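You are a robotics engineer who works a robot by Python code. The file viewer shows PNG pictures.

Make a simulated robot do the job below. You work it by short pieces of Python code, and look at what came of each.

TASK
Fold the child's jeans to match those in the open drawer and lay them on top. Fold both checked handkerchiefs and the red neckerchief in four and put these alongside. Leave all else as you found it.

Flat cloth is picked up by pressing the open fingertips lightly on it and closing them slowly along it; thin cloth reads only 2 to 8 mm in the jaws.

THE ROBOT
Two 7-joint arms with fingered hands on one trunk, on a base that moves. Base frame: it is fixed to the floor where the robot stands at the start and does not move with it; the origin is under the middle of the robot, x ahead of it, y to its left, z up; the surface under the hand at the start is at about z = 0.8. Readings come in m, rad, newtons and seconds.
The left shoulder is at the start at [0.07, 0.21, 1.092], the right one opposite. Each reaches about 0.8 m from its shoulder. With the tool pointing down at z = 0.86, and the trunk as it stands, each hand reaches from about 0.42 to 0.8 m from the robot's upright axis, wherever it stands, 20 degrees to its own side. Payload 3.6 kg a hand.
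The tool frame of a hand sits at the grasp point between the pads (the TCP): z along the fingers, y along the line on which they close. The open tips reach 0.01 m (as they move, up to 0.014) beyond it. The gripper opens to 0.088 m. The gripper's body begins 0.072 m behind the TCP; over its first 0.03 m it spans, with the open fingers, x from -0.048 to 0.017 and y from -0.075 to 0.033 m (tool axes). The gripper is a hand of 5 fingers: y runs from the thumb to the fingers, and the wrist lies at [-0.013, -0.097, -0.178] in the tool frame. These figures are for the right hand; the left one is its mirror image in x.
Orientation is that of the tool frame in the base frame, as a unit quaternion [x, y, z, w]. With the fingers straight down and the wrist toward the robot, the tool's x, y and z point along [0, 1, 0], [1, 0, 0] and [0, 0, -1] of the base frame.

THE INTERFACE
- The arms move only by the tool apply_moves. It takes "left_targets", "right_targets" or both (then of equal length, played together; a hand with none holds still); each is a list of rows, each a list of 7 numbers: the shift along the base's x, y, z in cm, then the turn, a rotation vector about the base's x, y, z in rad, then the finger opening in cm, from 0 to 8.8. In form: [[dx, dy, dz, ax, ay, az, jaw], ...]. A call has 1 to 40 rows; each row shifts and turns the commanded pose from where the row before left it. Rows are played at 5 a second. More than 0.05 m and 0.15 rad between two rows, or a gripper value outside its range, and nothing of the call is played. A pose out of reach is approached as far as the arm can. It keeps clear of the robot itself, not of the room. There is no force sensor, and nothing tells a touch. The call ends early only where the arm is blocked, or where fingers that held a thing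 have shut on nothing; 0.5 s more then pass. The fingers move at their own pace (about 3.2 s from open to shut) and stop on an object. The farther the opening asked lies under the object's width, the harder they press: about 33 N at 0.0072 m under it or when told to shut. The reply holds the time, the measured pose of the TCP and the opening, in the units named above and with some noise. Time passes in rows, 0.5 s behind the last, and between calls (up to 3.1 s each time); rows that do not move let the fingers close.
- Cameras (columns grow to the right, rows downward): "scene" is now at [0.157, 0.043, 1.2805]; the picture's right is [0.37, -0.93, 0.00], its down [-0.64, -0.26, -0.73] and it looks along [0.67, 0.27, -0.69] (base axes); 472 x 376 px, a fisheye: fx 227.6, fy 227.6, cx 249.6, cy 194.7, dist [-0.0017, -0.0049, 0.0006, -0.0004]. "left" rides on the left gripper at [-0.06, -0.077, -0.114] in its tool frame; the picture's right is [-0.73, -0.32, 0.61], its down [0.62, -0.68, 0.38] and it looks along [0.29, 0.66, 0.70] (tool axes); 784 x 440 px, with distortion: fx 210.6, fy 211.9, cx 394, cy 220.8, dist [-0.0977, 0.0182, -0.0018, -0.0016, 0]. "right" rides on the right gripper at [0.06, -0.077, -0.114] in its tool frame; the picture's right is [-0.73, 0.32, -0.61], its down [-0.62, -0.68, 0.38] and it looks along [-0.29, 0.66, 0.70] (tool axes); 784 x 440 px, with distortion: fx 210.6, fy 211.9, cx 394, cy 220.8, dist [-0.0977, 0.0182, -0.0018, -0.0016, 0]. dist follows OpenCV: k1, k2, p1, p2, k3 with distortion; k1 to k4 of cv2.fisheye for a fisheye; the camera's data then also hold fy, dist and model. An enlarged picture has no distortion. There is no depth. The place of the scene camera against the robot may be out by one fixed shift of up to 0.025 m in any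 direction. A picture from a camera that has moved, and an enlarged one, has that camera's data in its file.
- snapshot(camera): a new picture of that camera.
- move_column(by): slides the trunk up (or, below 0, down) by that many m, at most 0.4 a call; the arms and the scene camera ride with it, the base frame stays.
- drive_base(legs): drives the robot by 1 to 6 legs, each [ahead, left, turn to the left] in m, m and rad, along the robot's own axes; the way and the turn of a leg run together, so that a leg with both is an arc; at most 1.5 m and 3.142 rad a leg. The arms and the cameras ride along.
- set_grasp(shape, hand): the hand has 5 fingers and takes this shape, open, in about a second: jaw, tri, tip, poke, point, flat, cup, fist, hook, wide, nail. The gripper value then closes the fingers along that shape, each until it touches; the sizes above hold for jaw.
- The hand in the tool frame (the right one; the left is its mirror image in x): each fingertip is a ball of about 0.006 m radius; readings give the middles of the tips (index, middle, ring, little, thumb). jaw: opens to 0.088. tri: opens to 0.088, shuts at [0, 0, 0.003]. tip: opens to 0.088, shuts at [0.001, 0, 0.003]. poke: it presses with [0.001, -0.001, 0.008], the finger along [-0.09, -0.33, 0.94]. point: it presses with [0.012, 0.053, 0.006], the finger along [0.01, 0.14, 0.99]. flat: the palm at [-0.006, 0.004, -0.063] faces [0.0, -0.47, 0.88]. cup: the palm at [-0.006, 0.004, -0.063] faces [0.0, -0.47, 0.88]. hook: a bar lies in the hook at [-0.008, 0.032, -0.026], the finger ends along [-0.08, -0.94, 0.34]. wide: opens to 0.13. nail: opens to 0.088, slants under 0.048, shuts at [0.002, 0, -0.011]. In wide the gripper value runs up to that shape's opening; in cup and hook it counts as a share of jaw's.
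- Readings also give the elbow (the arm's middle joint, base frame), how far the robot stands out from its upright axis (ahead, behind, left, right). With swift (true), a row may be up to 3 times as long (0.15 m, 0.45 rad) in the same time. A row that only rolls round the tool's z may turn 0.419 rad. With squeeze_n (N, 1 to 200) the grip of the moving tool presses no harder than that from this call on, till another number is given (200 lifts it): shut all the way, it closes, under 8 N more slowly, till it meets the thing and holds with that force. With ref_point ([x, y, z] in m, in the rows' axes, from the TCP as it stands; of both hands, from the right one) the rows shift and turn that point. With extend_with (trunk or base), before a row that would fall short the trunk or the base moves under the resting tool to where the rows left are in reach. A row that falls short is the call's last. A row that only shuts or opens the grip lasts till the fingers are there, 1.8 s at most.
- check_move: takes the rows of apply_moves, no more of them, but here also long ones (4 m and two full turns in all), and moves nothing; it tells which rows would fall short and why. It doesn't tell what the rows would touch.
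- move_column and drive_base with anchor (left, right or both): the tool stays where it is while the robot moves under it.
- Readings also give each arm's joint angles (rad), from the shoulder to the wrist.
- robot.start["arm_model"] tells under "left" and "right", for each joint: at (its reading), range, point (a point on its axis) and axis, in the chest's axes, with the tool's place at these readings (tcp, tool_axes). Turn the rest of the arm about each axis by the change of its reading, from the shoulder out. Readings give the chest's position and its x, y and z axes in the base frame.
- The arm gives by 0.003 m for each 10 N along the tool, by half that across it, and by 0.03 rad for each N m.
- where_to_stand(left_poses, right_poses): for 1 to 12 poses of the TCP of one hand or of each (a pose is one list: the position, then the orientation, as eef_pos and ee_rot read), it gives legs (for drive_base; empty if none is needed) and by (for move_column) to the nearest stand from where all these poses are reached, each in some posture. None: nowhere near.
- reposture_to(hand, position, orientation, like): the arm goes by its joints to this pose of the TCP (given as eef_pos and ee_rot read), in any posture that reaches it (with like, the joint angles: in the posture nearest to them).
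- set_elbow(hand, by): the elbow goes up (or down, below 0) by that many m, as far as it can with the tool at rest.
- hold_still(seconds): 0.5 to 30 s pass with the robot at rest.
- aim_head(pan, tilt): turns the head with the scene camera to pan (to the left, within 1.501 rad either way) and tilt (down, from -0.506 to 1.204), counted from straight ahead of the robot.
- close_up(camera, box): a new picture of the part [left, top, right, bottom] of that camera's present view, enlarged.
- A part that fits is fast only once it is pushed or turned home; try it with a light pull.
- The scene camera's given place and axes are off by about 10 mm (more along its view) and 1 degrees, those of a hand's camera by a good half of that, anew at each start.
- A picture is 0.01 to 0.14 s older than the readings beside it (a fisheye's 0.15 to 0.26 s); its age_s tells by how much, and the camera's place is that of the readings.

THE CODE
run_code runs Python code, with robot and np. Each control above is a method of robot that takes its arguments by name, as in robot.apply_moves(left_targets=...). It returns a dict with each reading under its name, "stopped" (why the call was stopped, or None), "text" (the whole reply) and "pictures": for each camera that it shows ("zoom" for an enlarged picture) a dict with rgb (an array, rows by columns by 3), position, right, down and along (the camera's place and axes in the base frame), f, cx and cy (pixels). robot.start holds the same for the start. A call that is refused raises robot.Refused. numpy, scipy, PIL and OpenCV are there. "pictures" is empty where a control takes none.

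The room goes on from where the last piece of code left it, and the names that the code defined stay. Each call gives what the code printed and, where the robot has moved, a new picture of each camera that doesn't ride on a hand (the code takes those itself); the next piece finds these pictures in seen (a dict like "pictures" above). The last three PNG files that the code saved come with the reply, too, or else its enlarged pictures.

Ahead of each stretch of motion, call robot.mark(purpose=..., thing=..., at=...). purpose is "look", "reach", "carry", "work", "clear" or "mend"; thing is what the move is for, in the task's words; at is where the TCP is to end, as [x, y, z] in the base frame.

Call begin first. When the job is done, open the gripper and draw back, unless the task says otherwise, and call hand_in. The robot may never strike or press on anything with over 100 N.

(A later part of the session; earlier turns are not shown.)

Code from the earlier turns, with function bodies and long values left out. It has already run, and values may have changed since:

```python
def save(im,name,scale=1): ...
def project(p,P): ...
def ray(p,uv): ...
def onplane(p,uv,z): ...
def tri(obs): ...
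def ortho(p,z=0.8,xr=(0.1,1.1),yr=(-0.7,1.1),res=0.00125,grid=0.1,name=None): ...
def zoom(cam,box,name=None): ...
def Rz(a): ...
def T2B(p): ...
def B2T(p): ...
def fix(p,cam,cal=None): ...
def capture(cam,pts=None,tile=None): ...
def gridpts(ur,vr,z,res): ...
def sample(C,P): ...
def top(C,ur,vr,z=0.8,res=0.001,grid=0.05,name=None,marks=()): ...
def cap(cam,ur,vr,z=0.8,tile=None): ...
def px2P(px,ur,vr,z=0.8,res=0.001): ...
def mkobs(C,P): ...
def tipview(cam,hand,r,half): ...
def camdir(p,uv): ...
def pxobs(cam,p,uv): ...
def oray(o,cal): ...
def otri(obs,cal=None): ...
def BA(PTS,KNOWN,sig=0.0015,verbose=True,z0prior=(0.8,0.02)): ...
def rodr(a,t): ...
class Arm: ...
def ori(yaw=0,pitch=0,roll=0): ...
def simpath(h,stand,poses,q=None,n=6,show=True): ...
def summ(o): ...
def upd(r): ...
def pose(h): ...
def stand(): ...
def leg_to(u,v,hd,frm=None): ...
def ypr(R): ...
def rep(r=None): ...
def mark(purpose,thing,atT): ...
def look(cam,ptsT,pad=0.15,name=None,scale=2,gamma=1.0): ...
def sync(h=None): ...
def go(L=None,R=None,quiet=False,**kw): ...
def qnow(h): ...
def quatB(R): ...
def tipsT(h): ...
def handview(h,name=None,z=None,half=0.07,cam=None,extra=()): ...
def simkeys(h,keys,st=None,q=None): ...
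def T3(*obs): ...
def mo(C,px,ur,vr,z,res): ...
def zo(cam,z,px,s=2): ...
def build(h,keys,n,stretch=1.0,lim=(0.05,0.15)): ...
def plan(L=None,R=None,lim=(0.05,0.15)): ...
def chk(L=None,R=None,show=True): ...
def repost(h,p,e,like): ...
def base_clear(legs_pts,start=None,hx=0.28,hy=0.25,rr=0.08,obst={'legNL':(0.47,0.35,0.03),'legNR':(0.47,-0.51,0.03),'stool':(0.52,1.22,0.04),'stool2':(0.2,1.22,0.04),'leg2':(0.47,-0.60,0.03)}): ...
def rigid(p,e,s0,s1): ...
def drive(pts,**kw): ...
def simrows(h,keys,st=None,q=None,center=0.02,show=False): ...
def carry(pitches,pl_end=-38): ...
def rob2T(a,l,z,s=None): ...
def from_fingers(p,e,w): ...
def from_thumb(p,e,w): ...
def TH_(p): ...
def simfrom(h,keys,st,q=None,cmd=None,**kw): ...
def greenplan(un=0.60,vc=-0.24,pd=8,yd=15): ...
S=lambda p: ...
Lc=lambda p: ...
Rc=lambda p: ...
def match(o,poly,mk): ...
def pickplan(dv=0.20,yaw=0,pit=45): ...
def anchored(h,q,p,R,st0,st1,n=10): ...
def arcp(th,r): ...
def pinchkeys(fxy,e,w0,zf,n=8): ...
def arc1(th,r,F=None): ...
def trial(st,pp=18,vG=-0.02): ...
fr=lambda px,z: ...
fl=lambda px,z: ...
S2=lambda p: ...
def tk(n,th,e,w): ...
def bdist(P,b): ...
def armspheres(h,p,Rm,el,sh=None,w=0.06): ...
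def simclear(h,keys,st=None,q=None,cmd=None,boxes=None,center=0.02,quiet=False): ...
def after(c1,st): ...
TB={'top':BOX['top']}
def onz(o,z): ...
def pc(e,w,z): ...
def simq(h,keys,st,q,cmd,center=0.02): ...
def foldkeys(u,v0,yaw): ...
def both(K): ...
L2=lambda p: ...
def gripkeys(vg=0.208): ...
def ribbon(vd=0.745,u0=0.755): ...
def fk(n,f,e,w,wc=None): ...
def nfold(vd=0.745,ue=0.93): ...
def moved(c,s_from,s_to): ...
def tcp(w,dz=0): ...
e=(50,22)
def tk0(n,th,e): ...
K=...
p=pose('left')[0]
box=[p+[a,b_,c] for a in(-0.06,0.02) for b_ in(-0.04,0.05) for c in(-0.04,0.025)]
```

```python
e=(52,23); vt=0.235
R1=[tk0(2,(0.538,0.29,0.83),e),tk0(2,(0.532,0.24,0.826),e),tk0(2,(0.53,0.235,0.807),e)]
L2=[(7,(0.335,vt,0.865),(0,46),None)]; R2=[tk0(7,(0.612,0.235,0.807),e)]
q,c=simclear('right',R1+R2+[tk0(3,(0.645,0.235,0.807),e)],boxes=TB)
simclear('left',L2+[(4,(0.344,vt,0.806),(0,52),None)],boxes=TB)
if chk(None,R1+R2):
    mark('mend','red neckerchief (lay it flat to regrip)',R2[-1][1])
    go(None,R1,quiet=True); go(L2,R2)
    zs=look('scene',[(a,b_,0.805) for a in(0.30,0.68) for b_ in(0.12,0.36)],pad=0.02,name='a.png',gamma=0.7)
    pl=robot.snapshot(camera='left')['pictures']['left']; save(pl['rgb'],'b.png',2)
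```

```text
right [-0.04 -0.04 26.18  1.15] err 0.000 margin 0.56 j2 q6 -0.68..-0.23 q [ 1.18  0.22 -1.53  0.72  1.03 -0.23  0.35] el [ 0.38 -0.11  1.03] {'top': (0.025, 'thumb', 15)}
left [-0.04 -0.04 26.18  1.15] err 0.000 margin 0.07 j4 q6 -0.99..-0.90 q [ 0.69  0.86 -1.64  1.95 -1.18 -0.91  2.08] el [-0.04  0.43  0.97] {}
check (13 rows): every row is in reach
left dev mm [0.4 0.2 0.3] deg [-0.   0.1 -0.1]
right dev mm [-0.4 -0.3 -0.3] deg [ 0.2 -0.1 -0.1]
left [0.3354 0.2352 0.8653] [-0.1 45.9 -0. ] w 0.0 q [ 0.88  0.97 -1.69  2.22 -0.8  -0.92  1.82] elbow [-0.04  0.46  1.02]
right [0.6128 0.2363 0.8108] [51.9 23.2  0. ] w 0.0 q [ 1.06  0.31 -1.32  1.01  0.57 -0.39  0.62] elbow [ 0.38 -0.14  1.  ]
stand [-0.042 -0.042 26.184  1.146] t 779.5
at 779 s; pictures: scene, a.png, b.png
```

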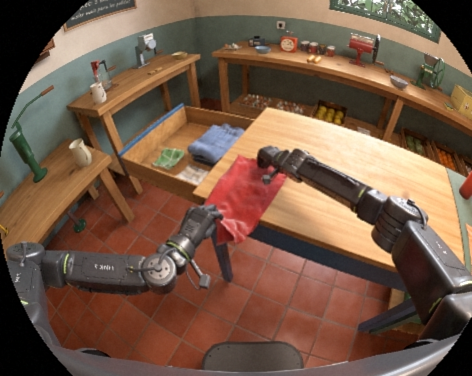

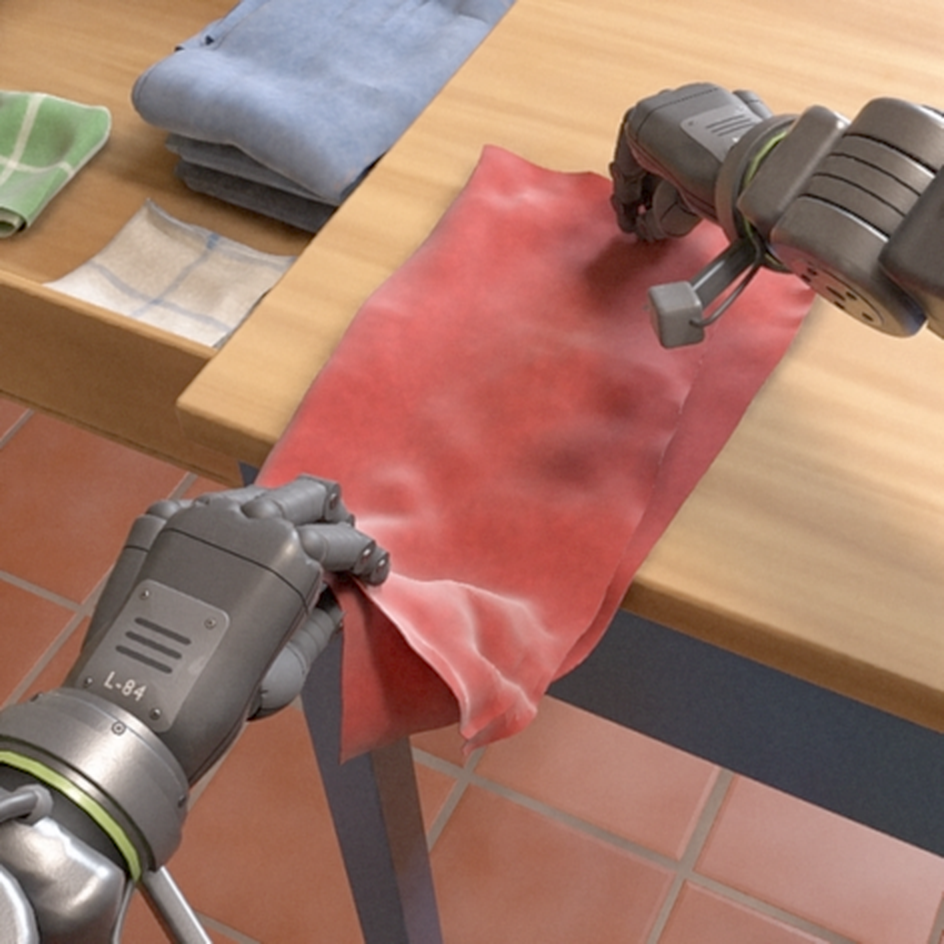

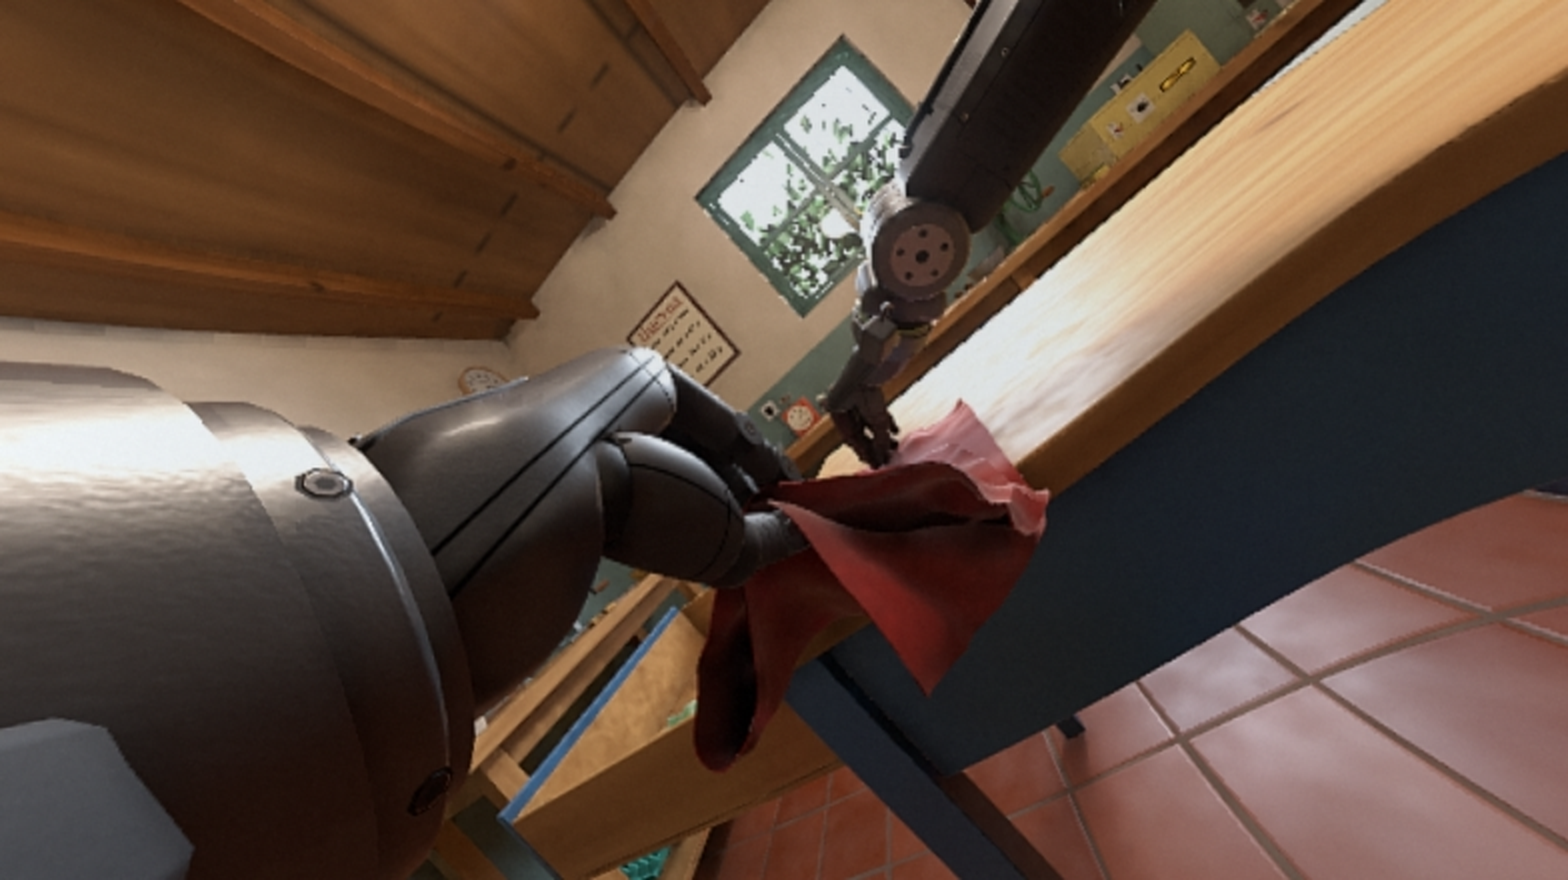

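```python
L2=[(4,(0.338,vt,0.809),(0,52),None)]; R2=[tk0(4,(0.635,0.235,0.807),e)]
if chk(L2,R2):
    go(L2,R2,quiet=True)
    s=stand(); drive([(s[0]+0.068,s[1],s[2])])
    zs=look('scene',[(a,b_,0.805) for a in(0.34,0.76) for b_ in(0.12,0.36)],pad=0.02,name='a.png',gamma=0.7)
    pl=robot.snapshot(camera='left')['pictures']['left']; save(pl['rgb'],'b.png',2)
```

```text
check (4 rows): every row is in reach
{'legNL': 0.261, 'legNR': 0.336, 'stool': 0.973, 'stool2': 0.904, 'leg2': 0.416}
left [0.405  0.2349 0.8093] [-0.1 52.  -0. ] w 0.0 q [ 0.72  0.88 -1.68  1.99 -1.18 -0.94  2.07] elbow [0.03 0.43 0.98]
right [0.7026 0.2355 0.8108] [51.9 23.2  0. ] w 0.0 q [ 1.13  0.27 -1.42  0.86  0.78 -0.3   0.5 ] elbow [ 0.45 -0.13  1.02]
stand [ 2.4000e-02 -4.5000e-02  2.6012e+01  1.1460e+00] t 783.2
at 783 s; pictures: scene, a.png, b.png
```

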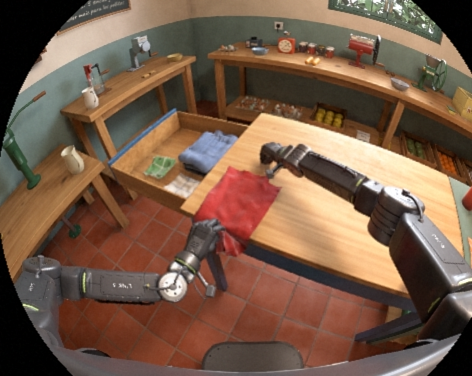

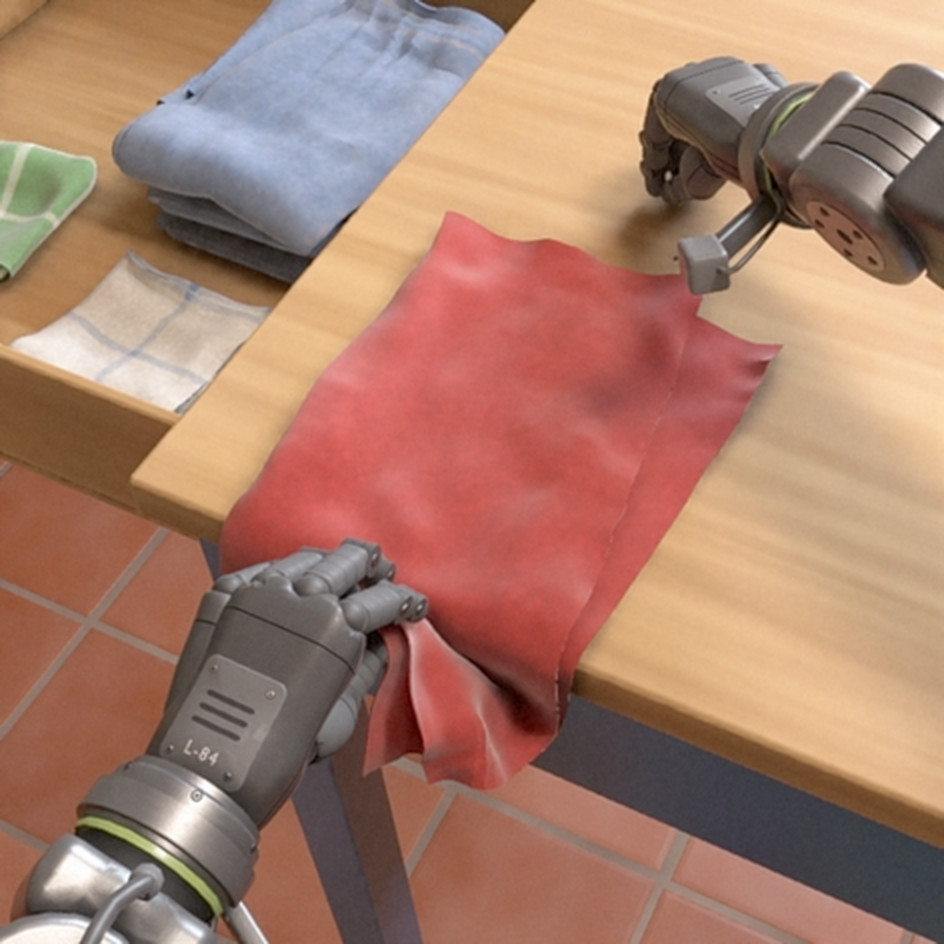

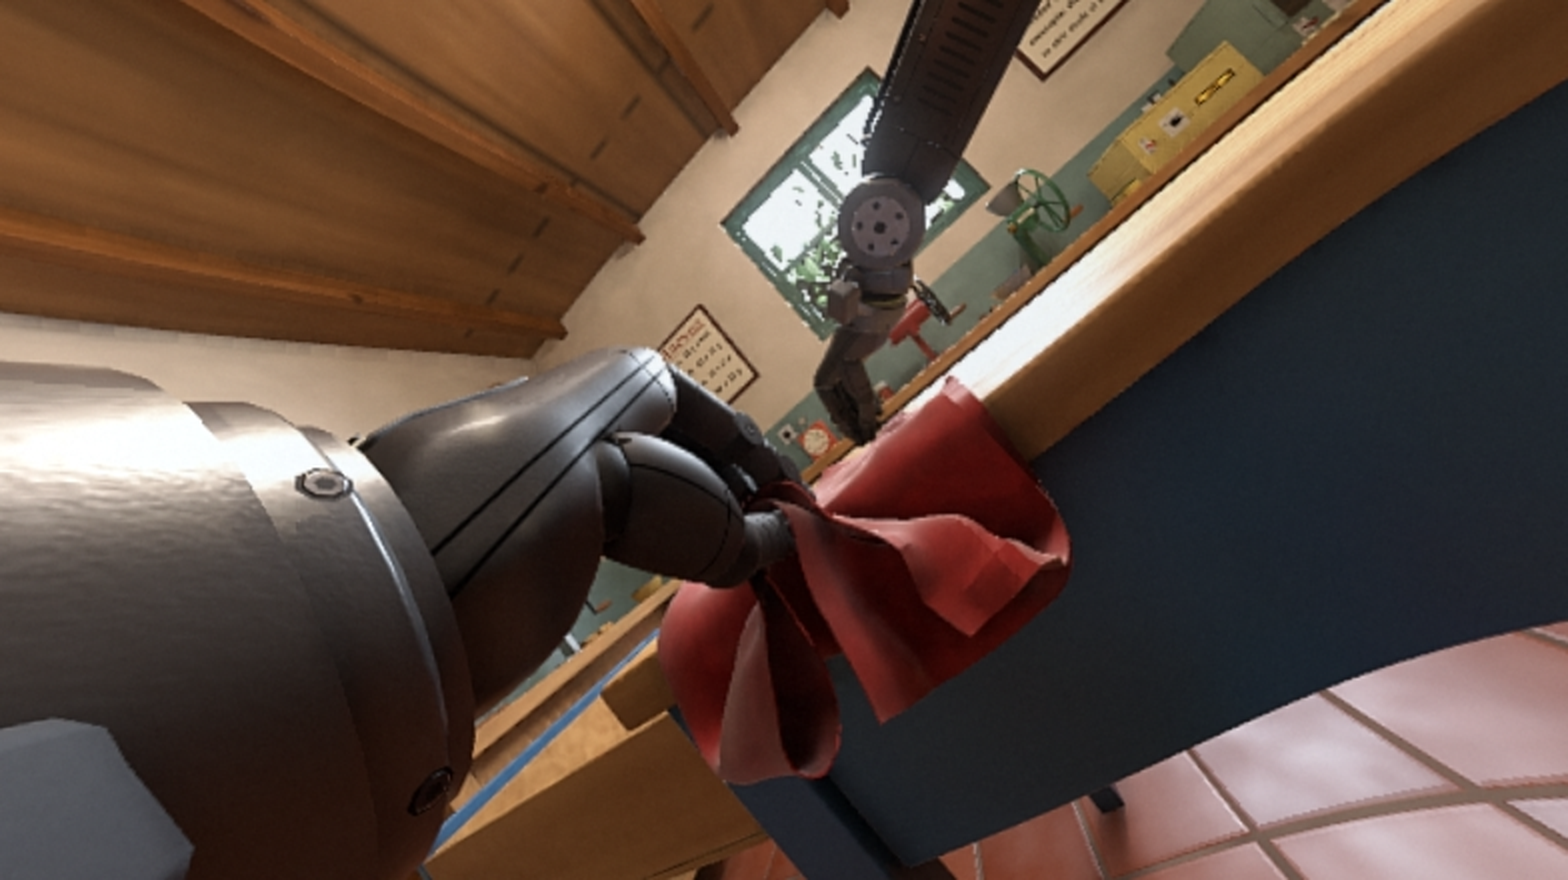

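```python
for n,p in dict(spf=(448,212),mid=(600,265),D=(783,345),edgeL=(222,530),edgeR=(578,665)).items(): print(n,onz(S(p),0.806))
print(tipsT('right').round(4))
e=(52,20)
R1=[(2,(0.68,0.235,0.835),e,0.0),(3,(0.585,0.235,0.830),e,0.0),(2,(0.575,0.235,0.8085),e,0.0),(1,None,None,None),(6,(0.635,0.235,0.8085),e,0.0)]
simclear('right',R1+[(4,(0.68,0.235,0.8085),e,0.0)],boxes=TB)
if chk(None,R1):
    mark('mend','red neckerchief (lay it flat to regrip)',R1[-1][1])
    go(None,R1); print(tipsT('right').round(4))
    zs=look('scene',[(a,b_,0.805) for a in(0.34,0.76) for b_ in(0.12,0.36)],pad=0.02,name='a.png',gamma=0.7)
    pl=robot.snapshot(camera='left')['pictures']['left']; save(pl['rgb'],'b.png',2)
```

```text
spf [0.636 0.337 0.806]
mid [0.634 0.246 0.806]
D [0.621 0.141 0.806]
edgeL [0.411 0.327 0.806]
edgeR [0.417 0.156 0.806]
[[0.7032 0.2444 0.8087]
 [0.7118 0.2322 0.8085]
 [0.7229 0.2229 0.8111]
 [0.7295 0.2144 0.8221]
 [0.7023 0.2351 0.8084]]
right [ 2.000e-02 -4.000e-02  2.601e+01  1.150e+00] err 0.000 margin 0.67 j2 q6 -0.74..-0.37 q [ 1.14  0.27 -1.45  0.93  0.73 -0.38  0.59] el [ 0.45 -0.13  1.02] {'top': (0.023, 'thumb', 6)}
check (14 rows): every row is in reach
right dev mm [-1.7 -0.8  1.5] deg [ 0.   0.1 -0.1]
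left [0.4047 0.2348 0.8096] [-0.1 52.  -0. ] w 0.0 q [ 0.72  0.88 -1.68  1.99 -1.17 -0.94  2.07] elbow [0.03 0.43 0.98]
right [0.6333 0.2342 0.81  ] [51.9 20.   0.1] w 0.0 q [ 1.02  0.37 -1.32  1.24  0.45 -0.57  0.77] elbow [ 0.45 -0.16  1.  ]
stand [ 2.4000e-02 -4.5000e-02  2.6012e+01  1.1460e+00] t 786.5
[[0.6329 0.2431 0.8081]
 [0.6406 0.2296 0.8067]
 [0.6505 0.2194 0.809 ]
 [0.6589 0.2093 0.8193]
 [0.6343 0.2357 0.8082]]
at 787 s; pictures: scene, a.png, b.png
```

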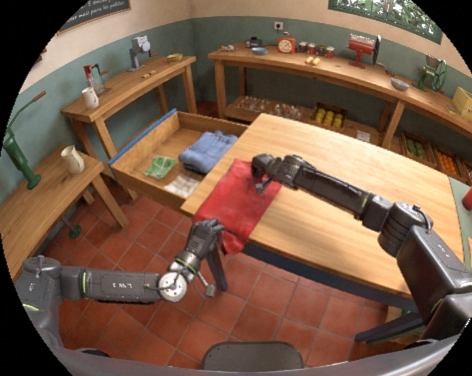

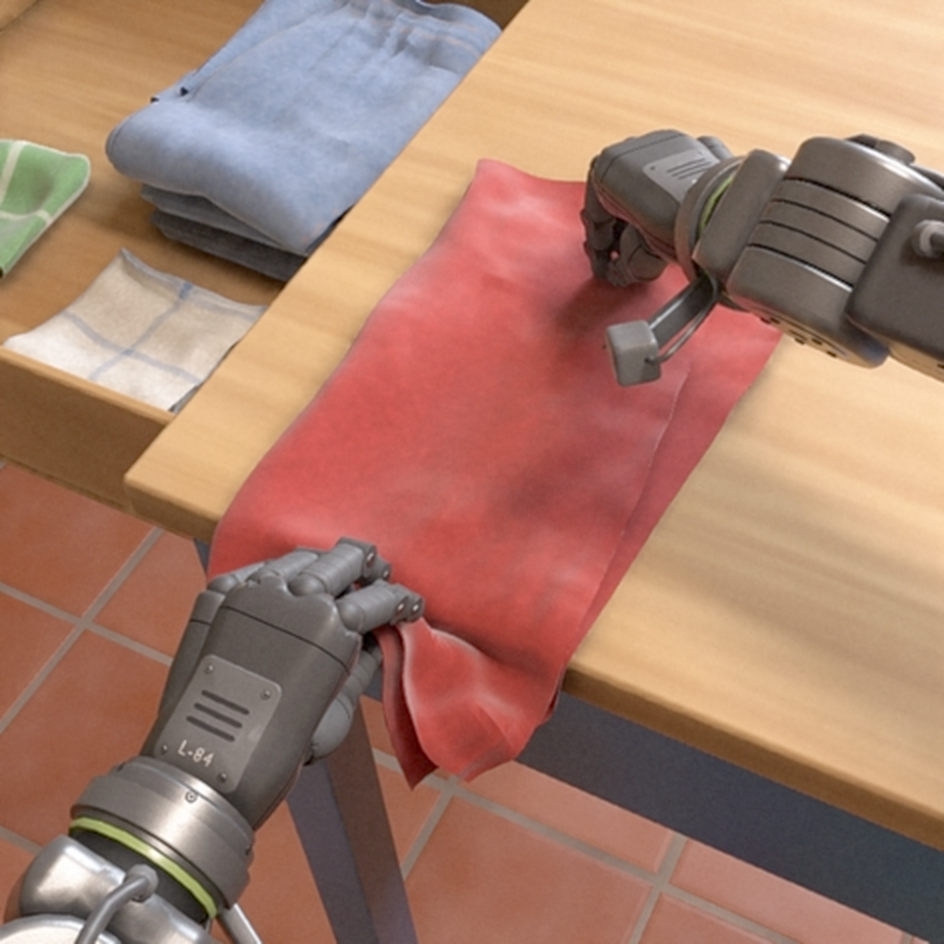

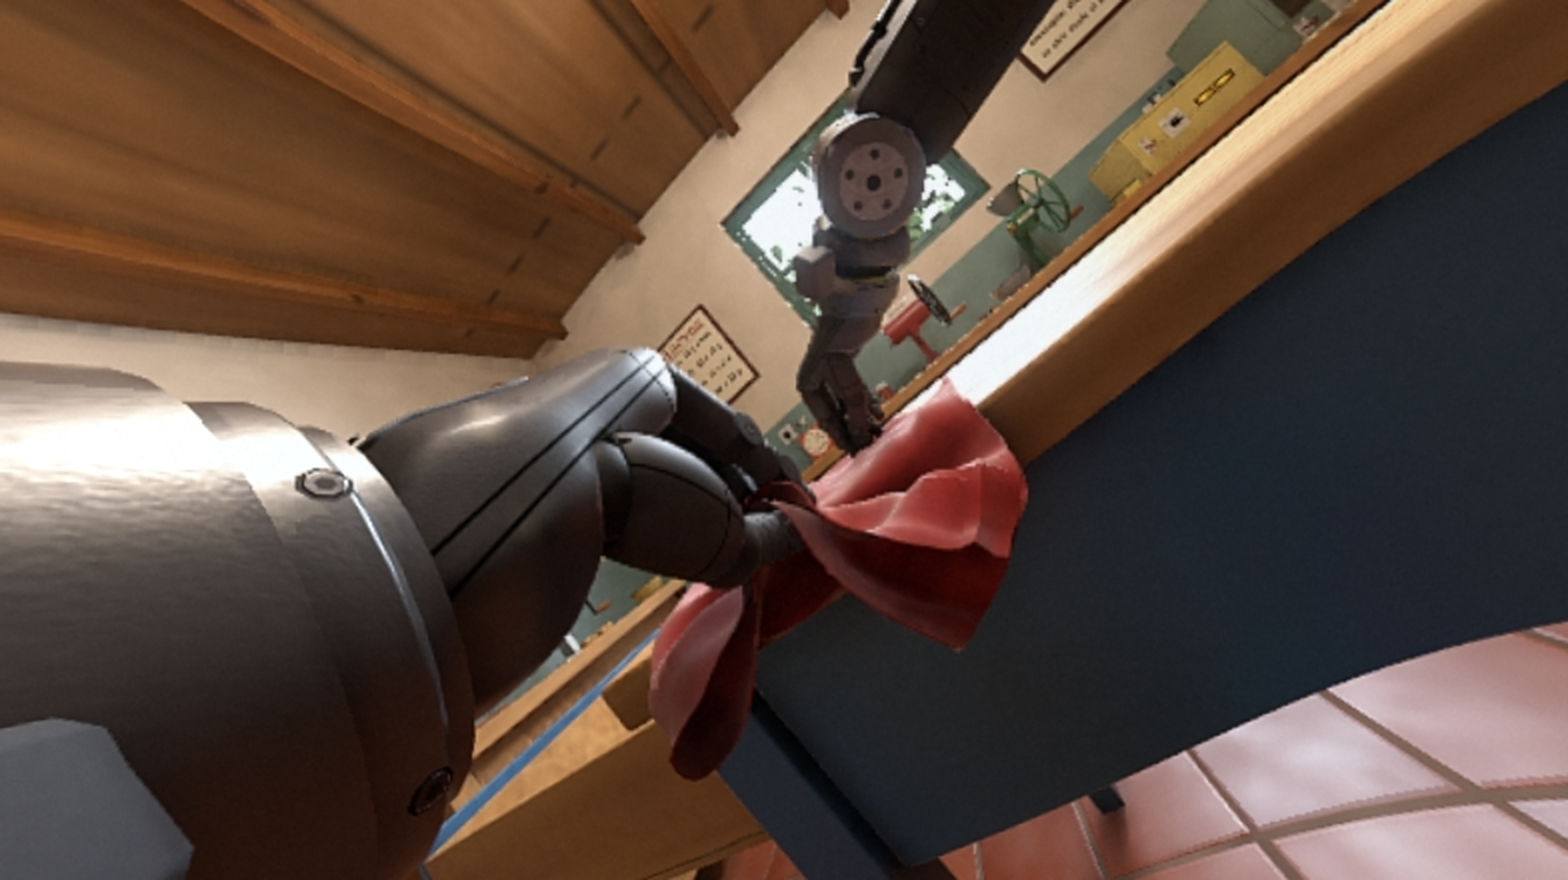

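```python
print('hem',onz(S((482,159)),0.806))
R1=[(6,(0.687,0.235,0.8085),e,0.0)]; L1=[(6,(0.410,vt,0.807),(0,52),None)]
if chk(L1,R1):
    go(L1,R1)
    zs=look('scene',[(a,b_,0.805) for a in(0.34,0.76) for b_ in(0.12,0.36)],pad=0.02,name='a.png',gamma=0.7)
    pl=robot.snapshot(camera='left')['pictures']['left']; save(pl['rgb'],'b.png',2)
    pr=robot.snapshot(camera='right')['pictures']['right']; save(pr['rgb'],'c.png',2)
```

```text
hem [0.682 0.339 0.806]
check (6 rows): every row is in reach
left dev mm [0.2 0.3 0.8] deg [-0.   0.  -0.1]
right dev mm [-0.3 -0.5  1.7] deg [-0.1  0.   0. ]
left [0.4102 0.2353 0.8078] [-0.1 52.  -0. ] w 0.0 q [ 0.72  0.87 -1.68  1.97 -1.17 -0.93  2.08] elbow [0.03 0.43 0.98]
right [0.6867 0.2345 0.8102] [52.  19.9 -0.1] w 0.0 q [ 1.13  0.29 -1.42  0.94  0.76 -0.39  0.54] elbow [ 0.45 -0.13  1.02]
stand [ 2.4000e-02 -4.5000e-02  2.6012e+01  1.1460e+00] t 788.4
at 788 s; pictures: scene, a.png, b.png, c.png
```

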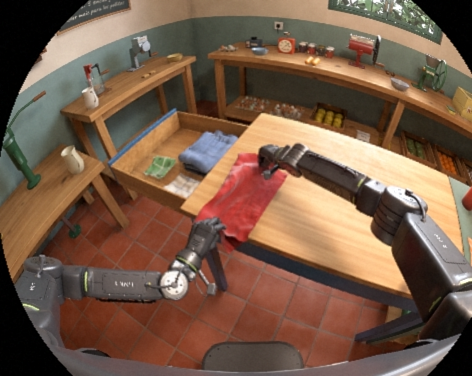

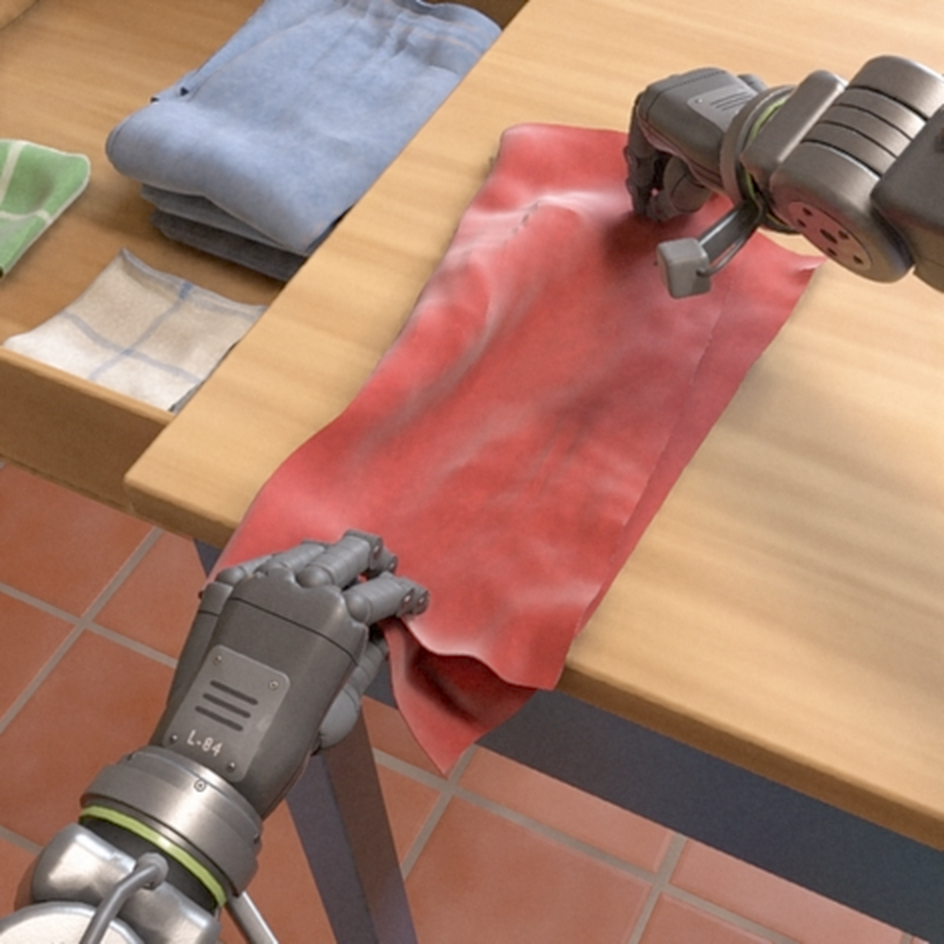

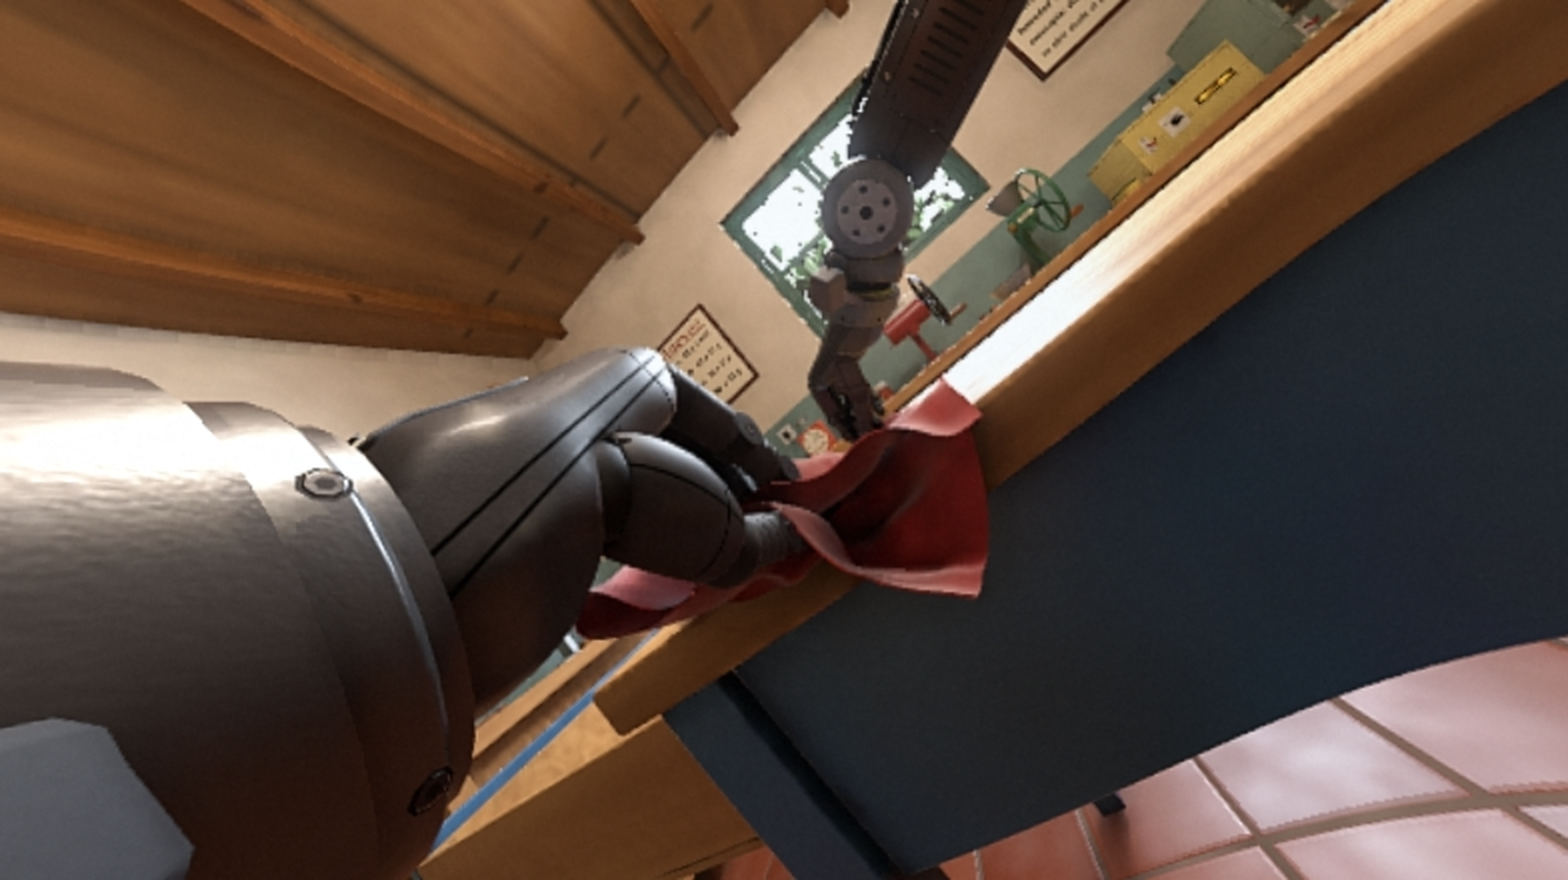

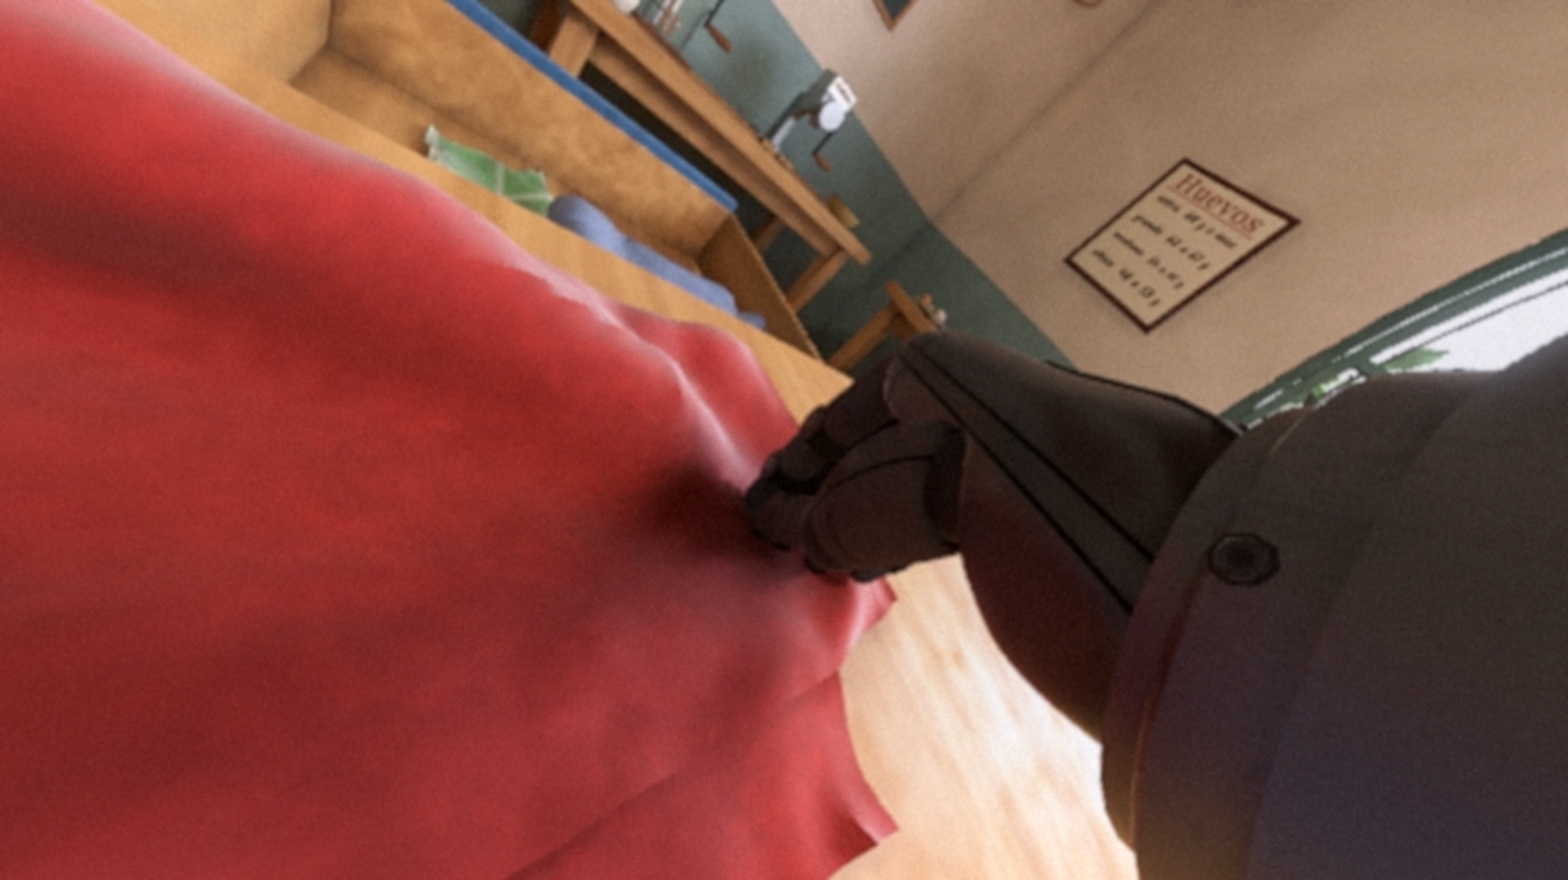

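```python
for n,p in dict(T1=(722,290),T2=(690,385),T3=(640,490),T4=(590,610),D=(825,260),B1=(745,375),B2=(665,510),B3=(600,610),spf=(505,128),sp1=(400,345),sp2=(260,490)).items(): print(n,onz(S(p),0.804))
zl=look('left',[(a,b_,c) for a in(0.37,0.43) for b_ in(0.14,0.24) for c in (0.74,0.82)],pad=0.02,name='b.png',gamma=0.6)
print('A',onz(Rc0((895,598)),0.807) if 'Rc0' in dir() else '')
zs=look('scene',[(a,b_,c) for a in(0.36,0.48) for b_ in(0.13,0.25) for c in (0.76,0.81)],pad=0.02,name='a.png',gamma=0.6)
zr=look('right',[(a,b_,0.805) for a in(0.60,0.76) for b_ in(0.12,0.24)],pad=0.02,name='c.png',gamma=0.6)
```

```text
T1 [0.645 0.182 0.804]
T2 [0.578 0.172 0.804]
T3 [0.511 0.168 0.804]
T4 [0.444 0.162 0.804]
D [0.687 0.142 0.804]
B1 [0.596 0.15  0.804]
B2 [0.505 0.154 0.804]
B3 [0.446 0.158 0.804]
spf [0.713 0.341 0.804]
sp1 [0.542 0.311 0.804]
sp2 [0.438 0.323 0.804]
A
at 788 s; pictures: b.png, a.png, c.png
```

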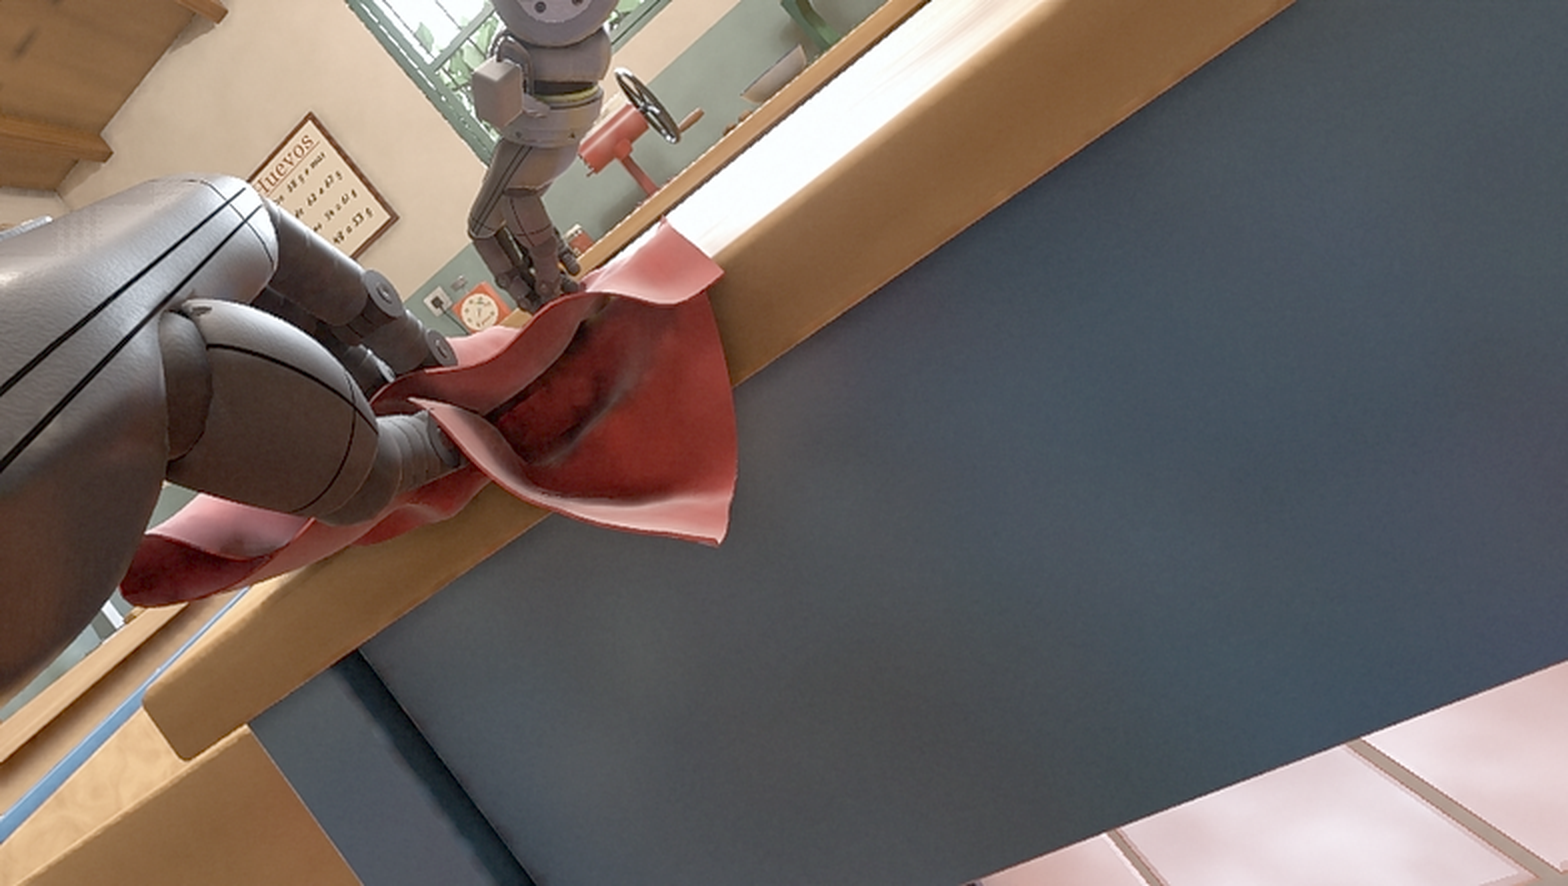

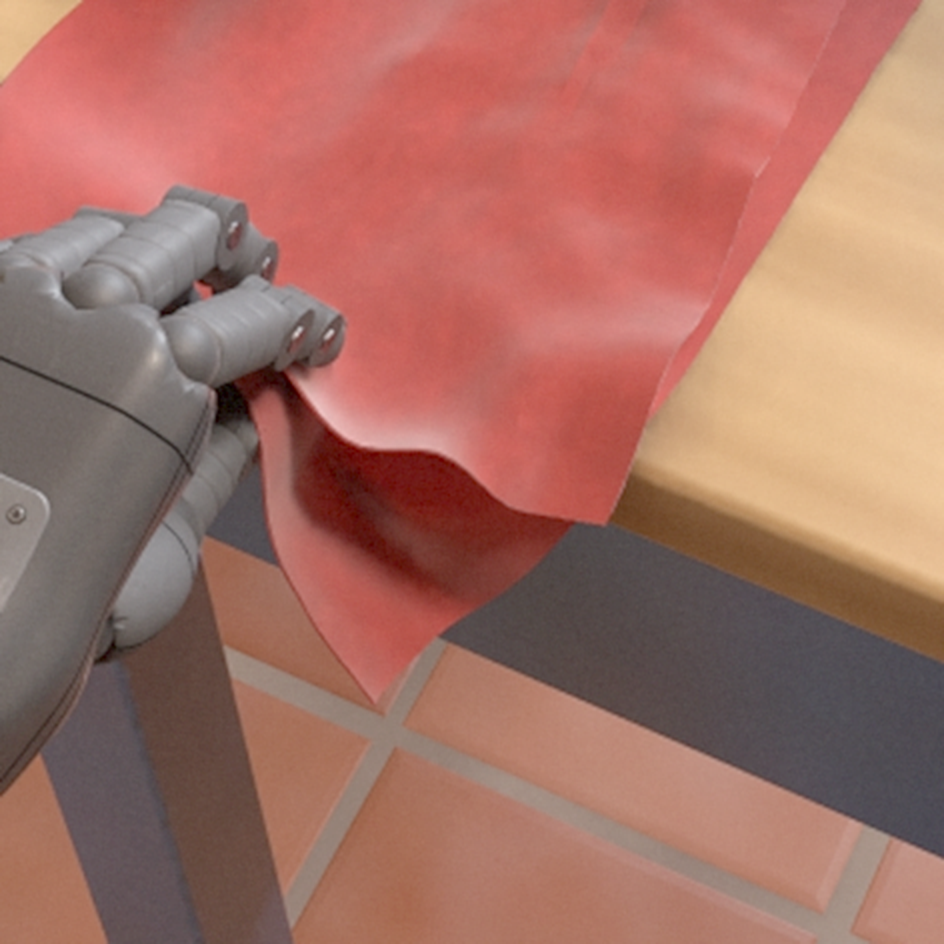

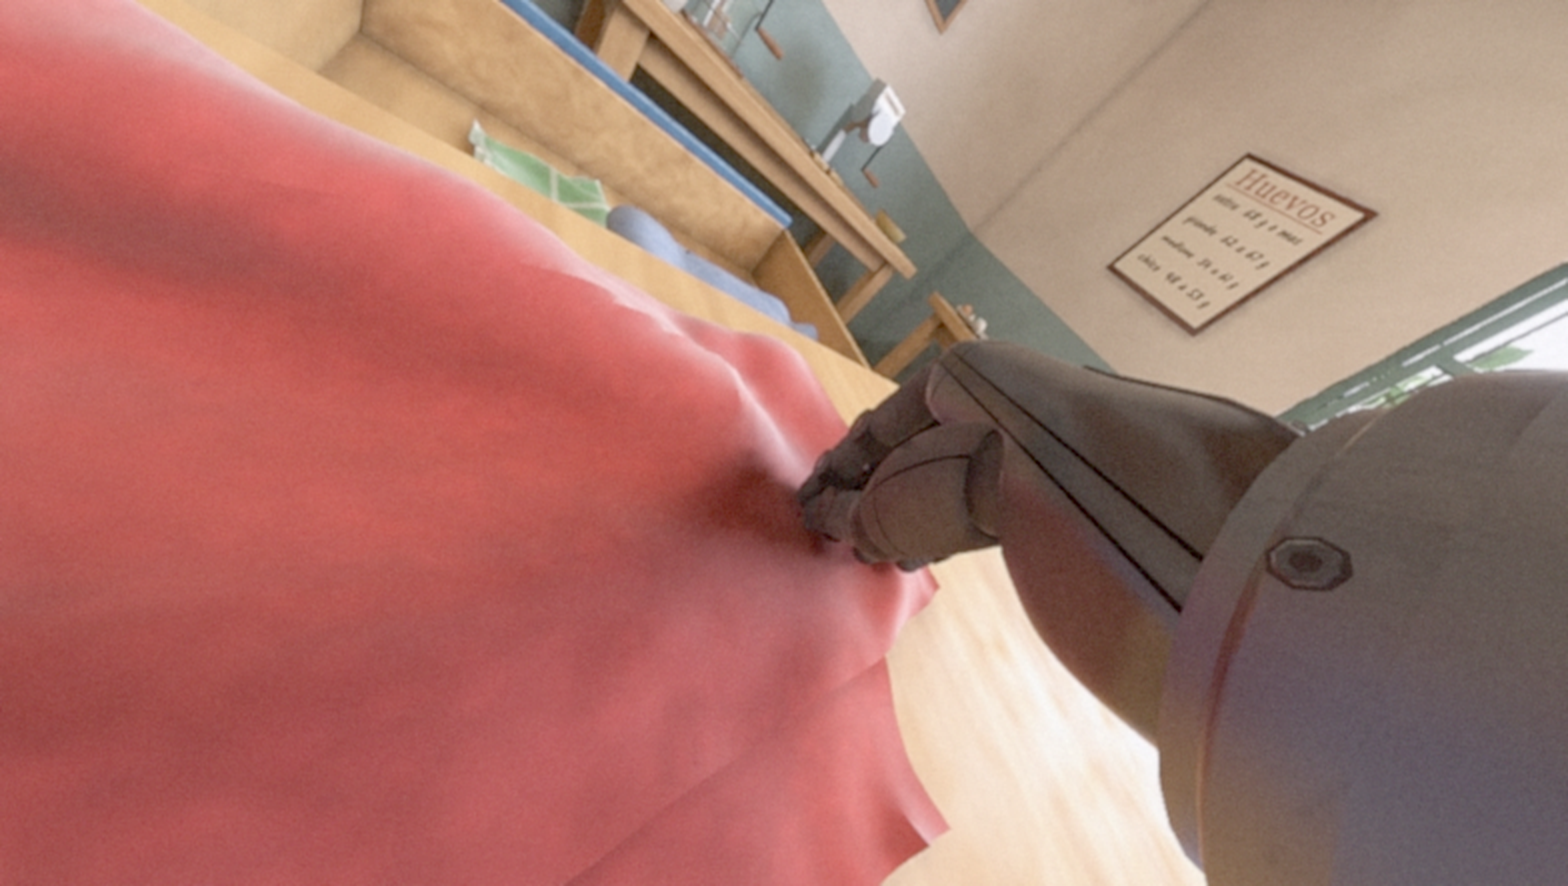

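```python
print('A',onz(Rc((938,588)),0.805),'cross',onz(Rc((887,655)),0.804),'D',onz(Rc((948,828)),0.807))
e=(60,2)
K=[(2,(0.686,0.232,0.835),(53,17),0.0),(7,(0.685,0.178,0.852),e,0.056)]
simclear('right',K,boxes=TB)
if chk(None,K):
    mark('reach','red neckerchief (far corners)',(0.69,0.18,0.81))
    go(None,K); print(tipsT('right').round(4))
    zs=look('scene',[(a,b_,0.805) for a in(0.36,0.76) for b_ in(0.12,0.36)],pad=0.02,name='a.png',gamma=0.7)
    zr=look('right',[(a,b_,0.805) for a in(0.62,0.75) for b_ in(0.12,0.27)],pad=0.02,name='c.png',gamma=0.6)
```

```text
A [0.751 0.202 0.805] cross [0.697 0.186 0.804] D [0.689 0.144 0.807]
right [ 2.000e-02 -4.000e-02  2.601e+01  1.150e+00] err 0.000 margin 0.66 j6 q6 -0.76..-0.42 q [ 1.3   0.35 -1.46  0.93  1.38 -0.76 -0.03] el [ 0.47 -0.15  1.07] {'top': (0.038, 'thumb', 0)}
check (9 rows): every row is in reach
right dev mm [-0.3 -0.5  0. ] deg [-0.1 -0.1 -0.2]
left [0.4101 0.2352 0.8078] [-0.1 52.  -0. ] w 0.0 q [ 0.72  0.87 -1.68  1.97 -1.17 -0.93  2.08] elbow [0.03 0.43 0.98]
right [0.6847 0.1775 0.852 ] [59.8  2.  -0.2] w 0.0562 q [ 1.31  0.39 -1.48  0.98  1.36 -0.75  0.01] elbow [ 0.47 -0.16  1.07]
stand [ 2.4000e-02 -4.5000e-02  2.6012e+01  1.1460e+00] t 790.8
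[[0.6964 0.2088 0.8493]
 [0.7097 0.2024 0.8507]
 [0.7221 0.1948 0.8532]
 [0.7318 0.1884 0.863 ]
 [0.6679 0.1483 0.8478]]
at 791 s; pictures: scene, a.png, c.png
```

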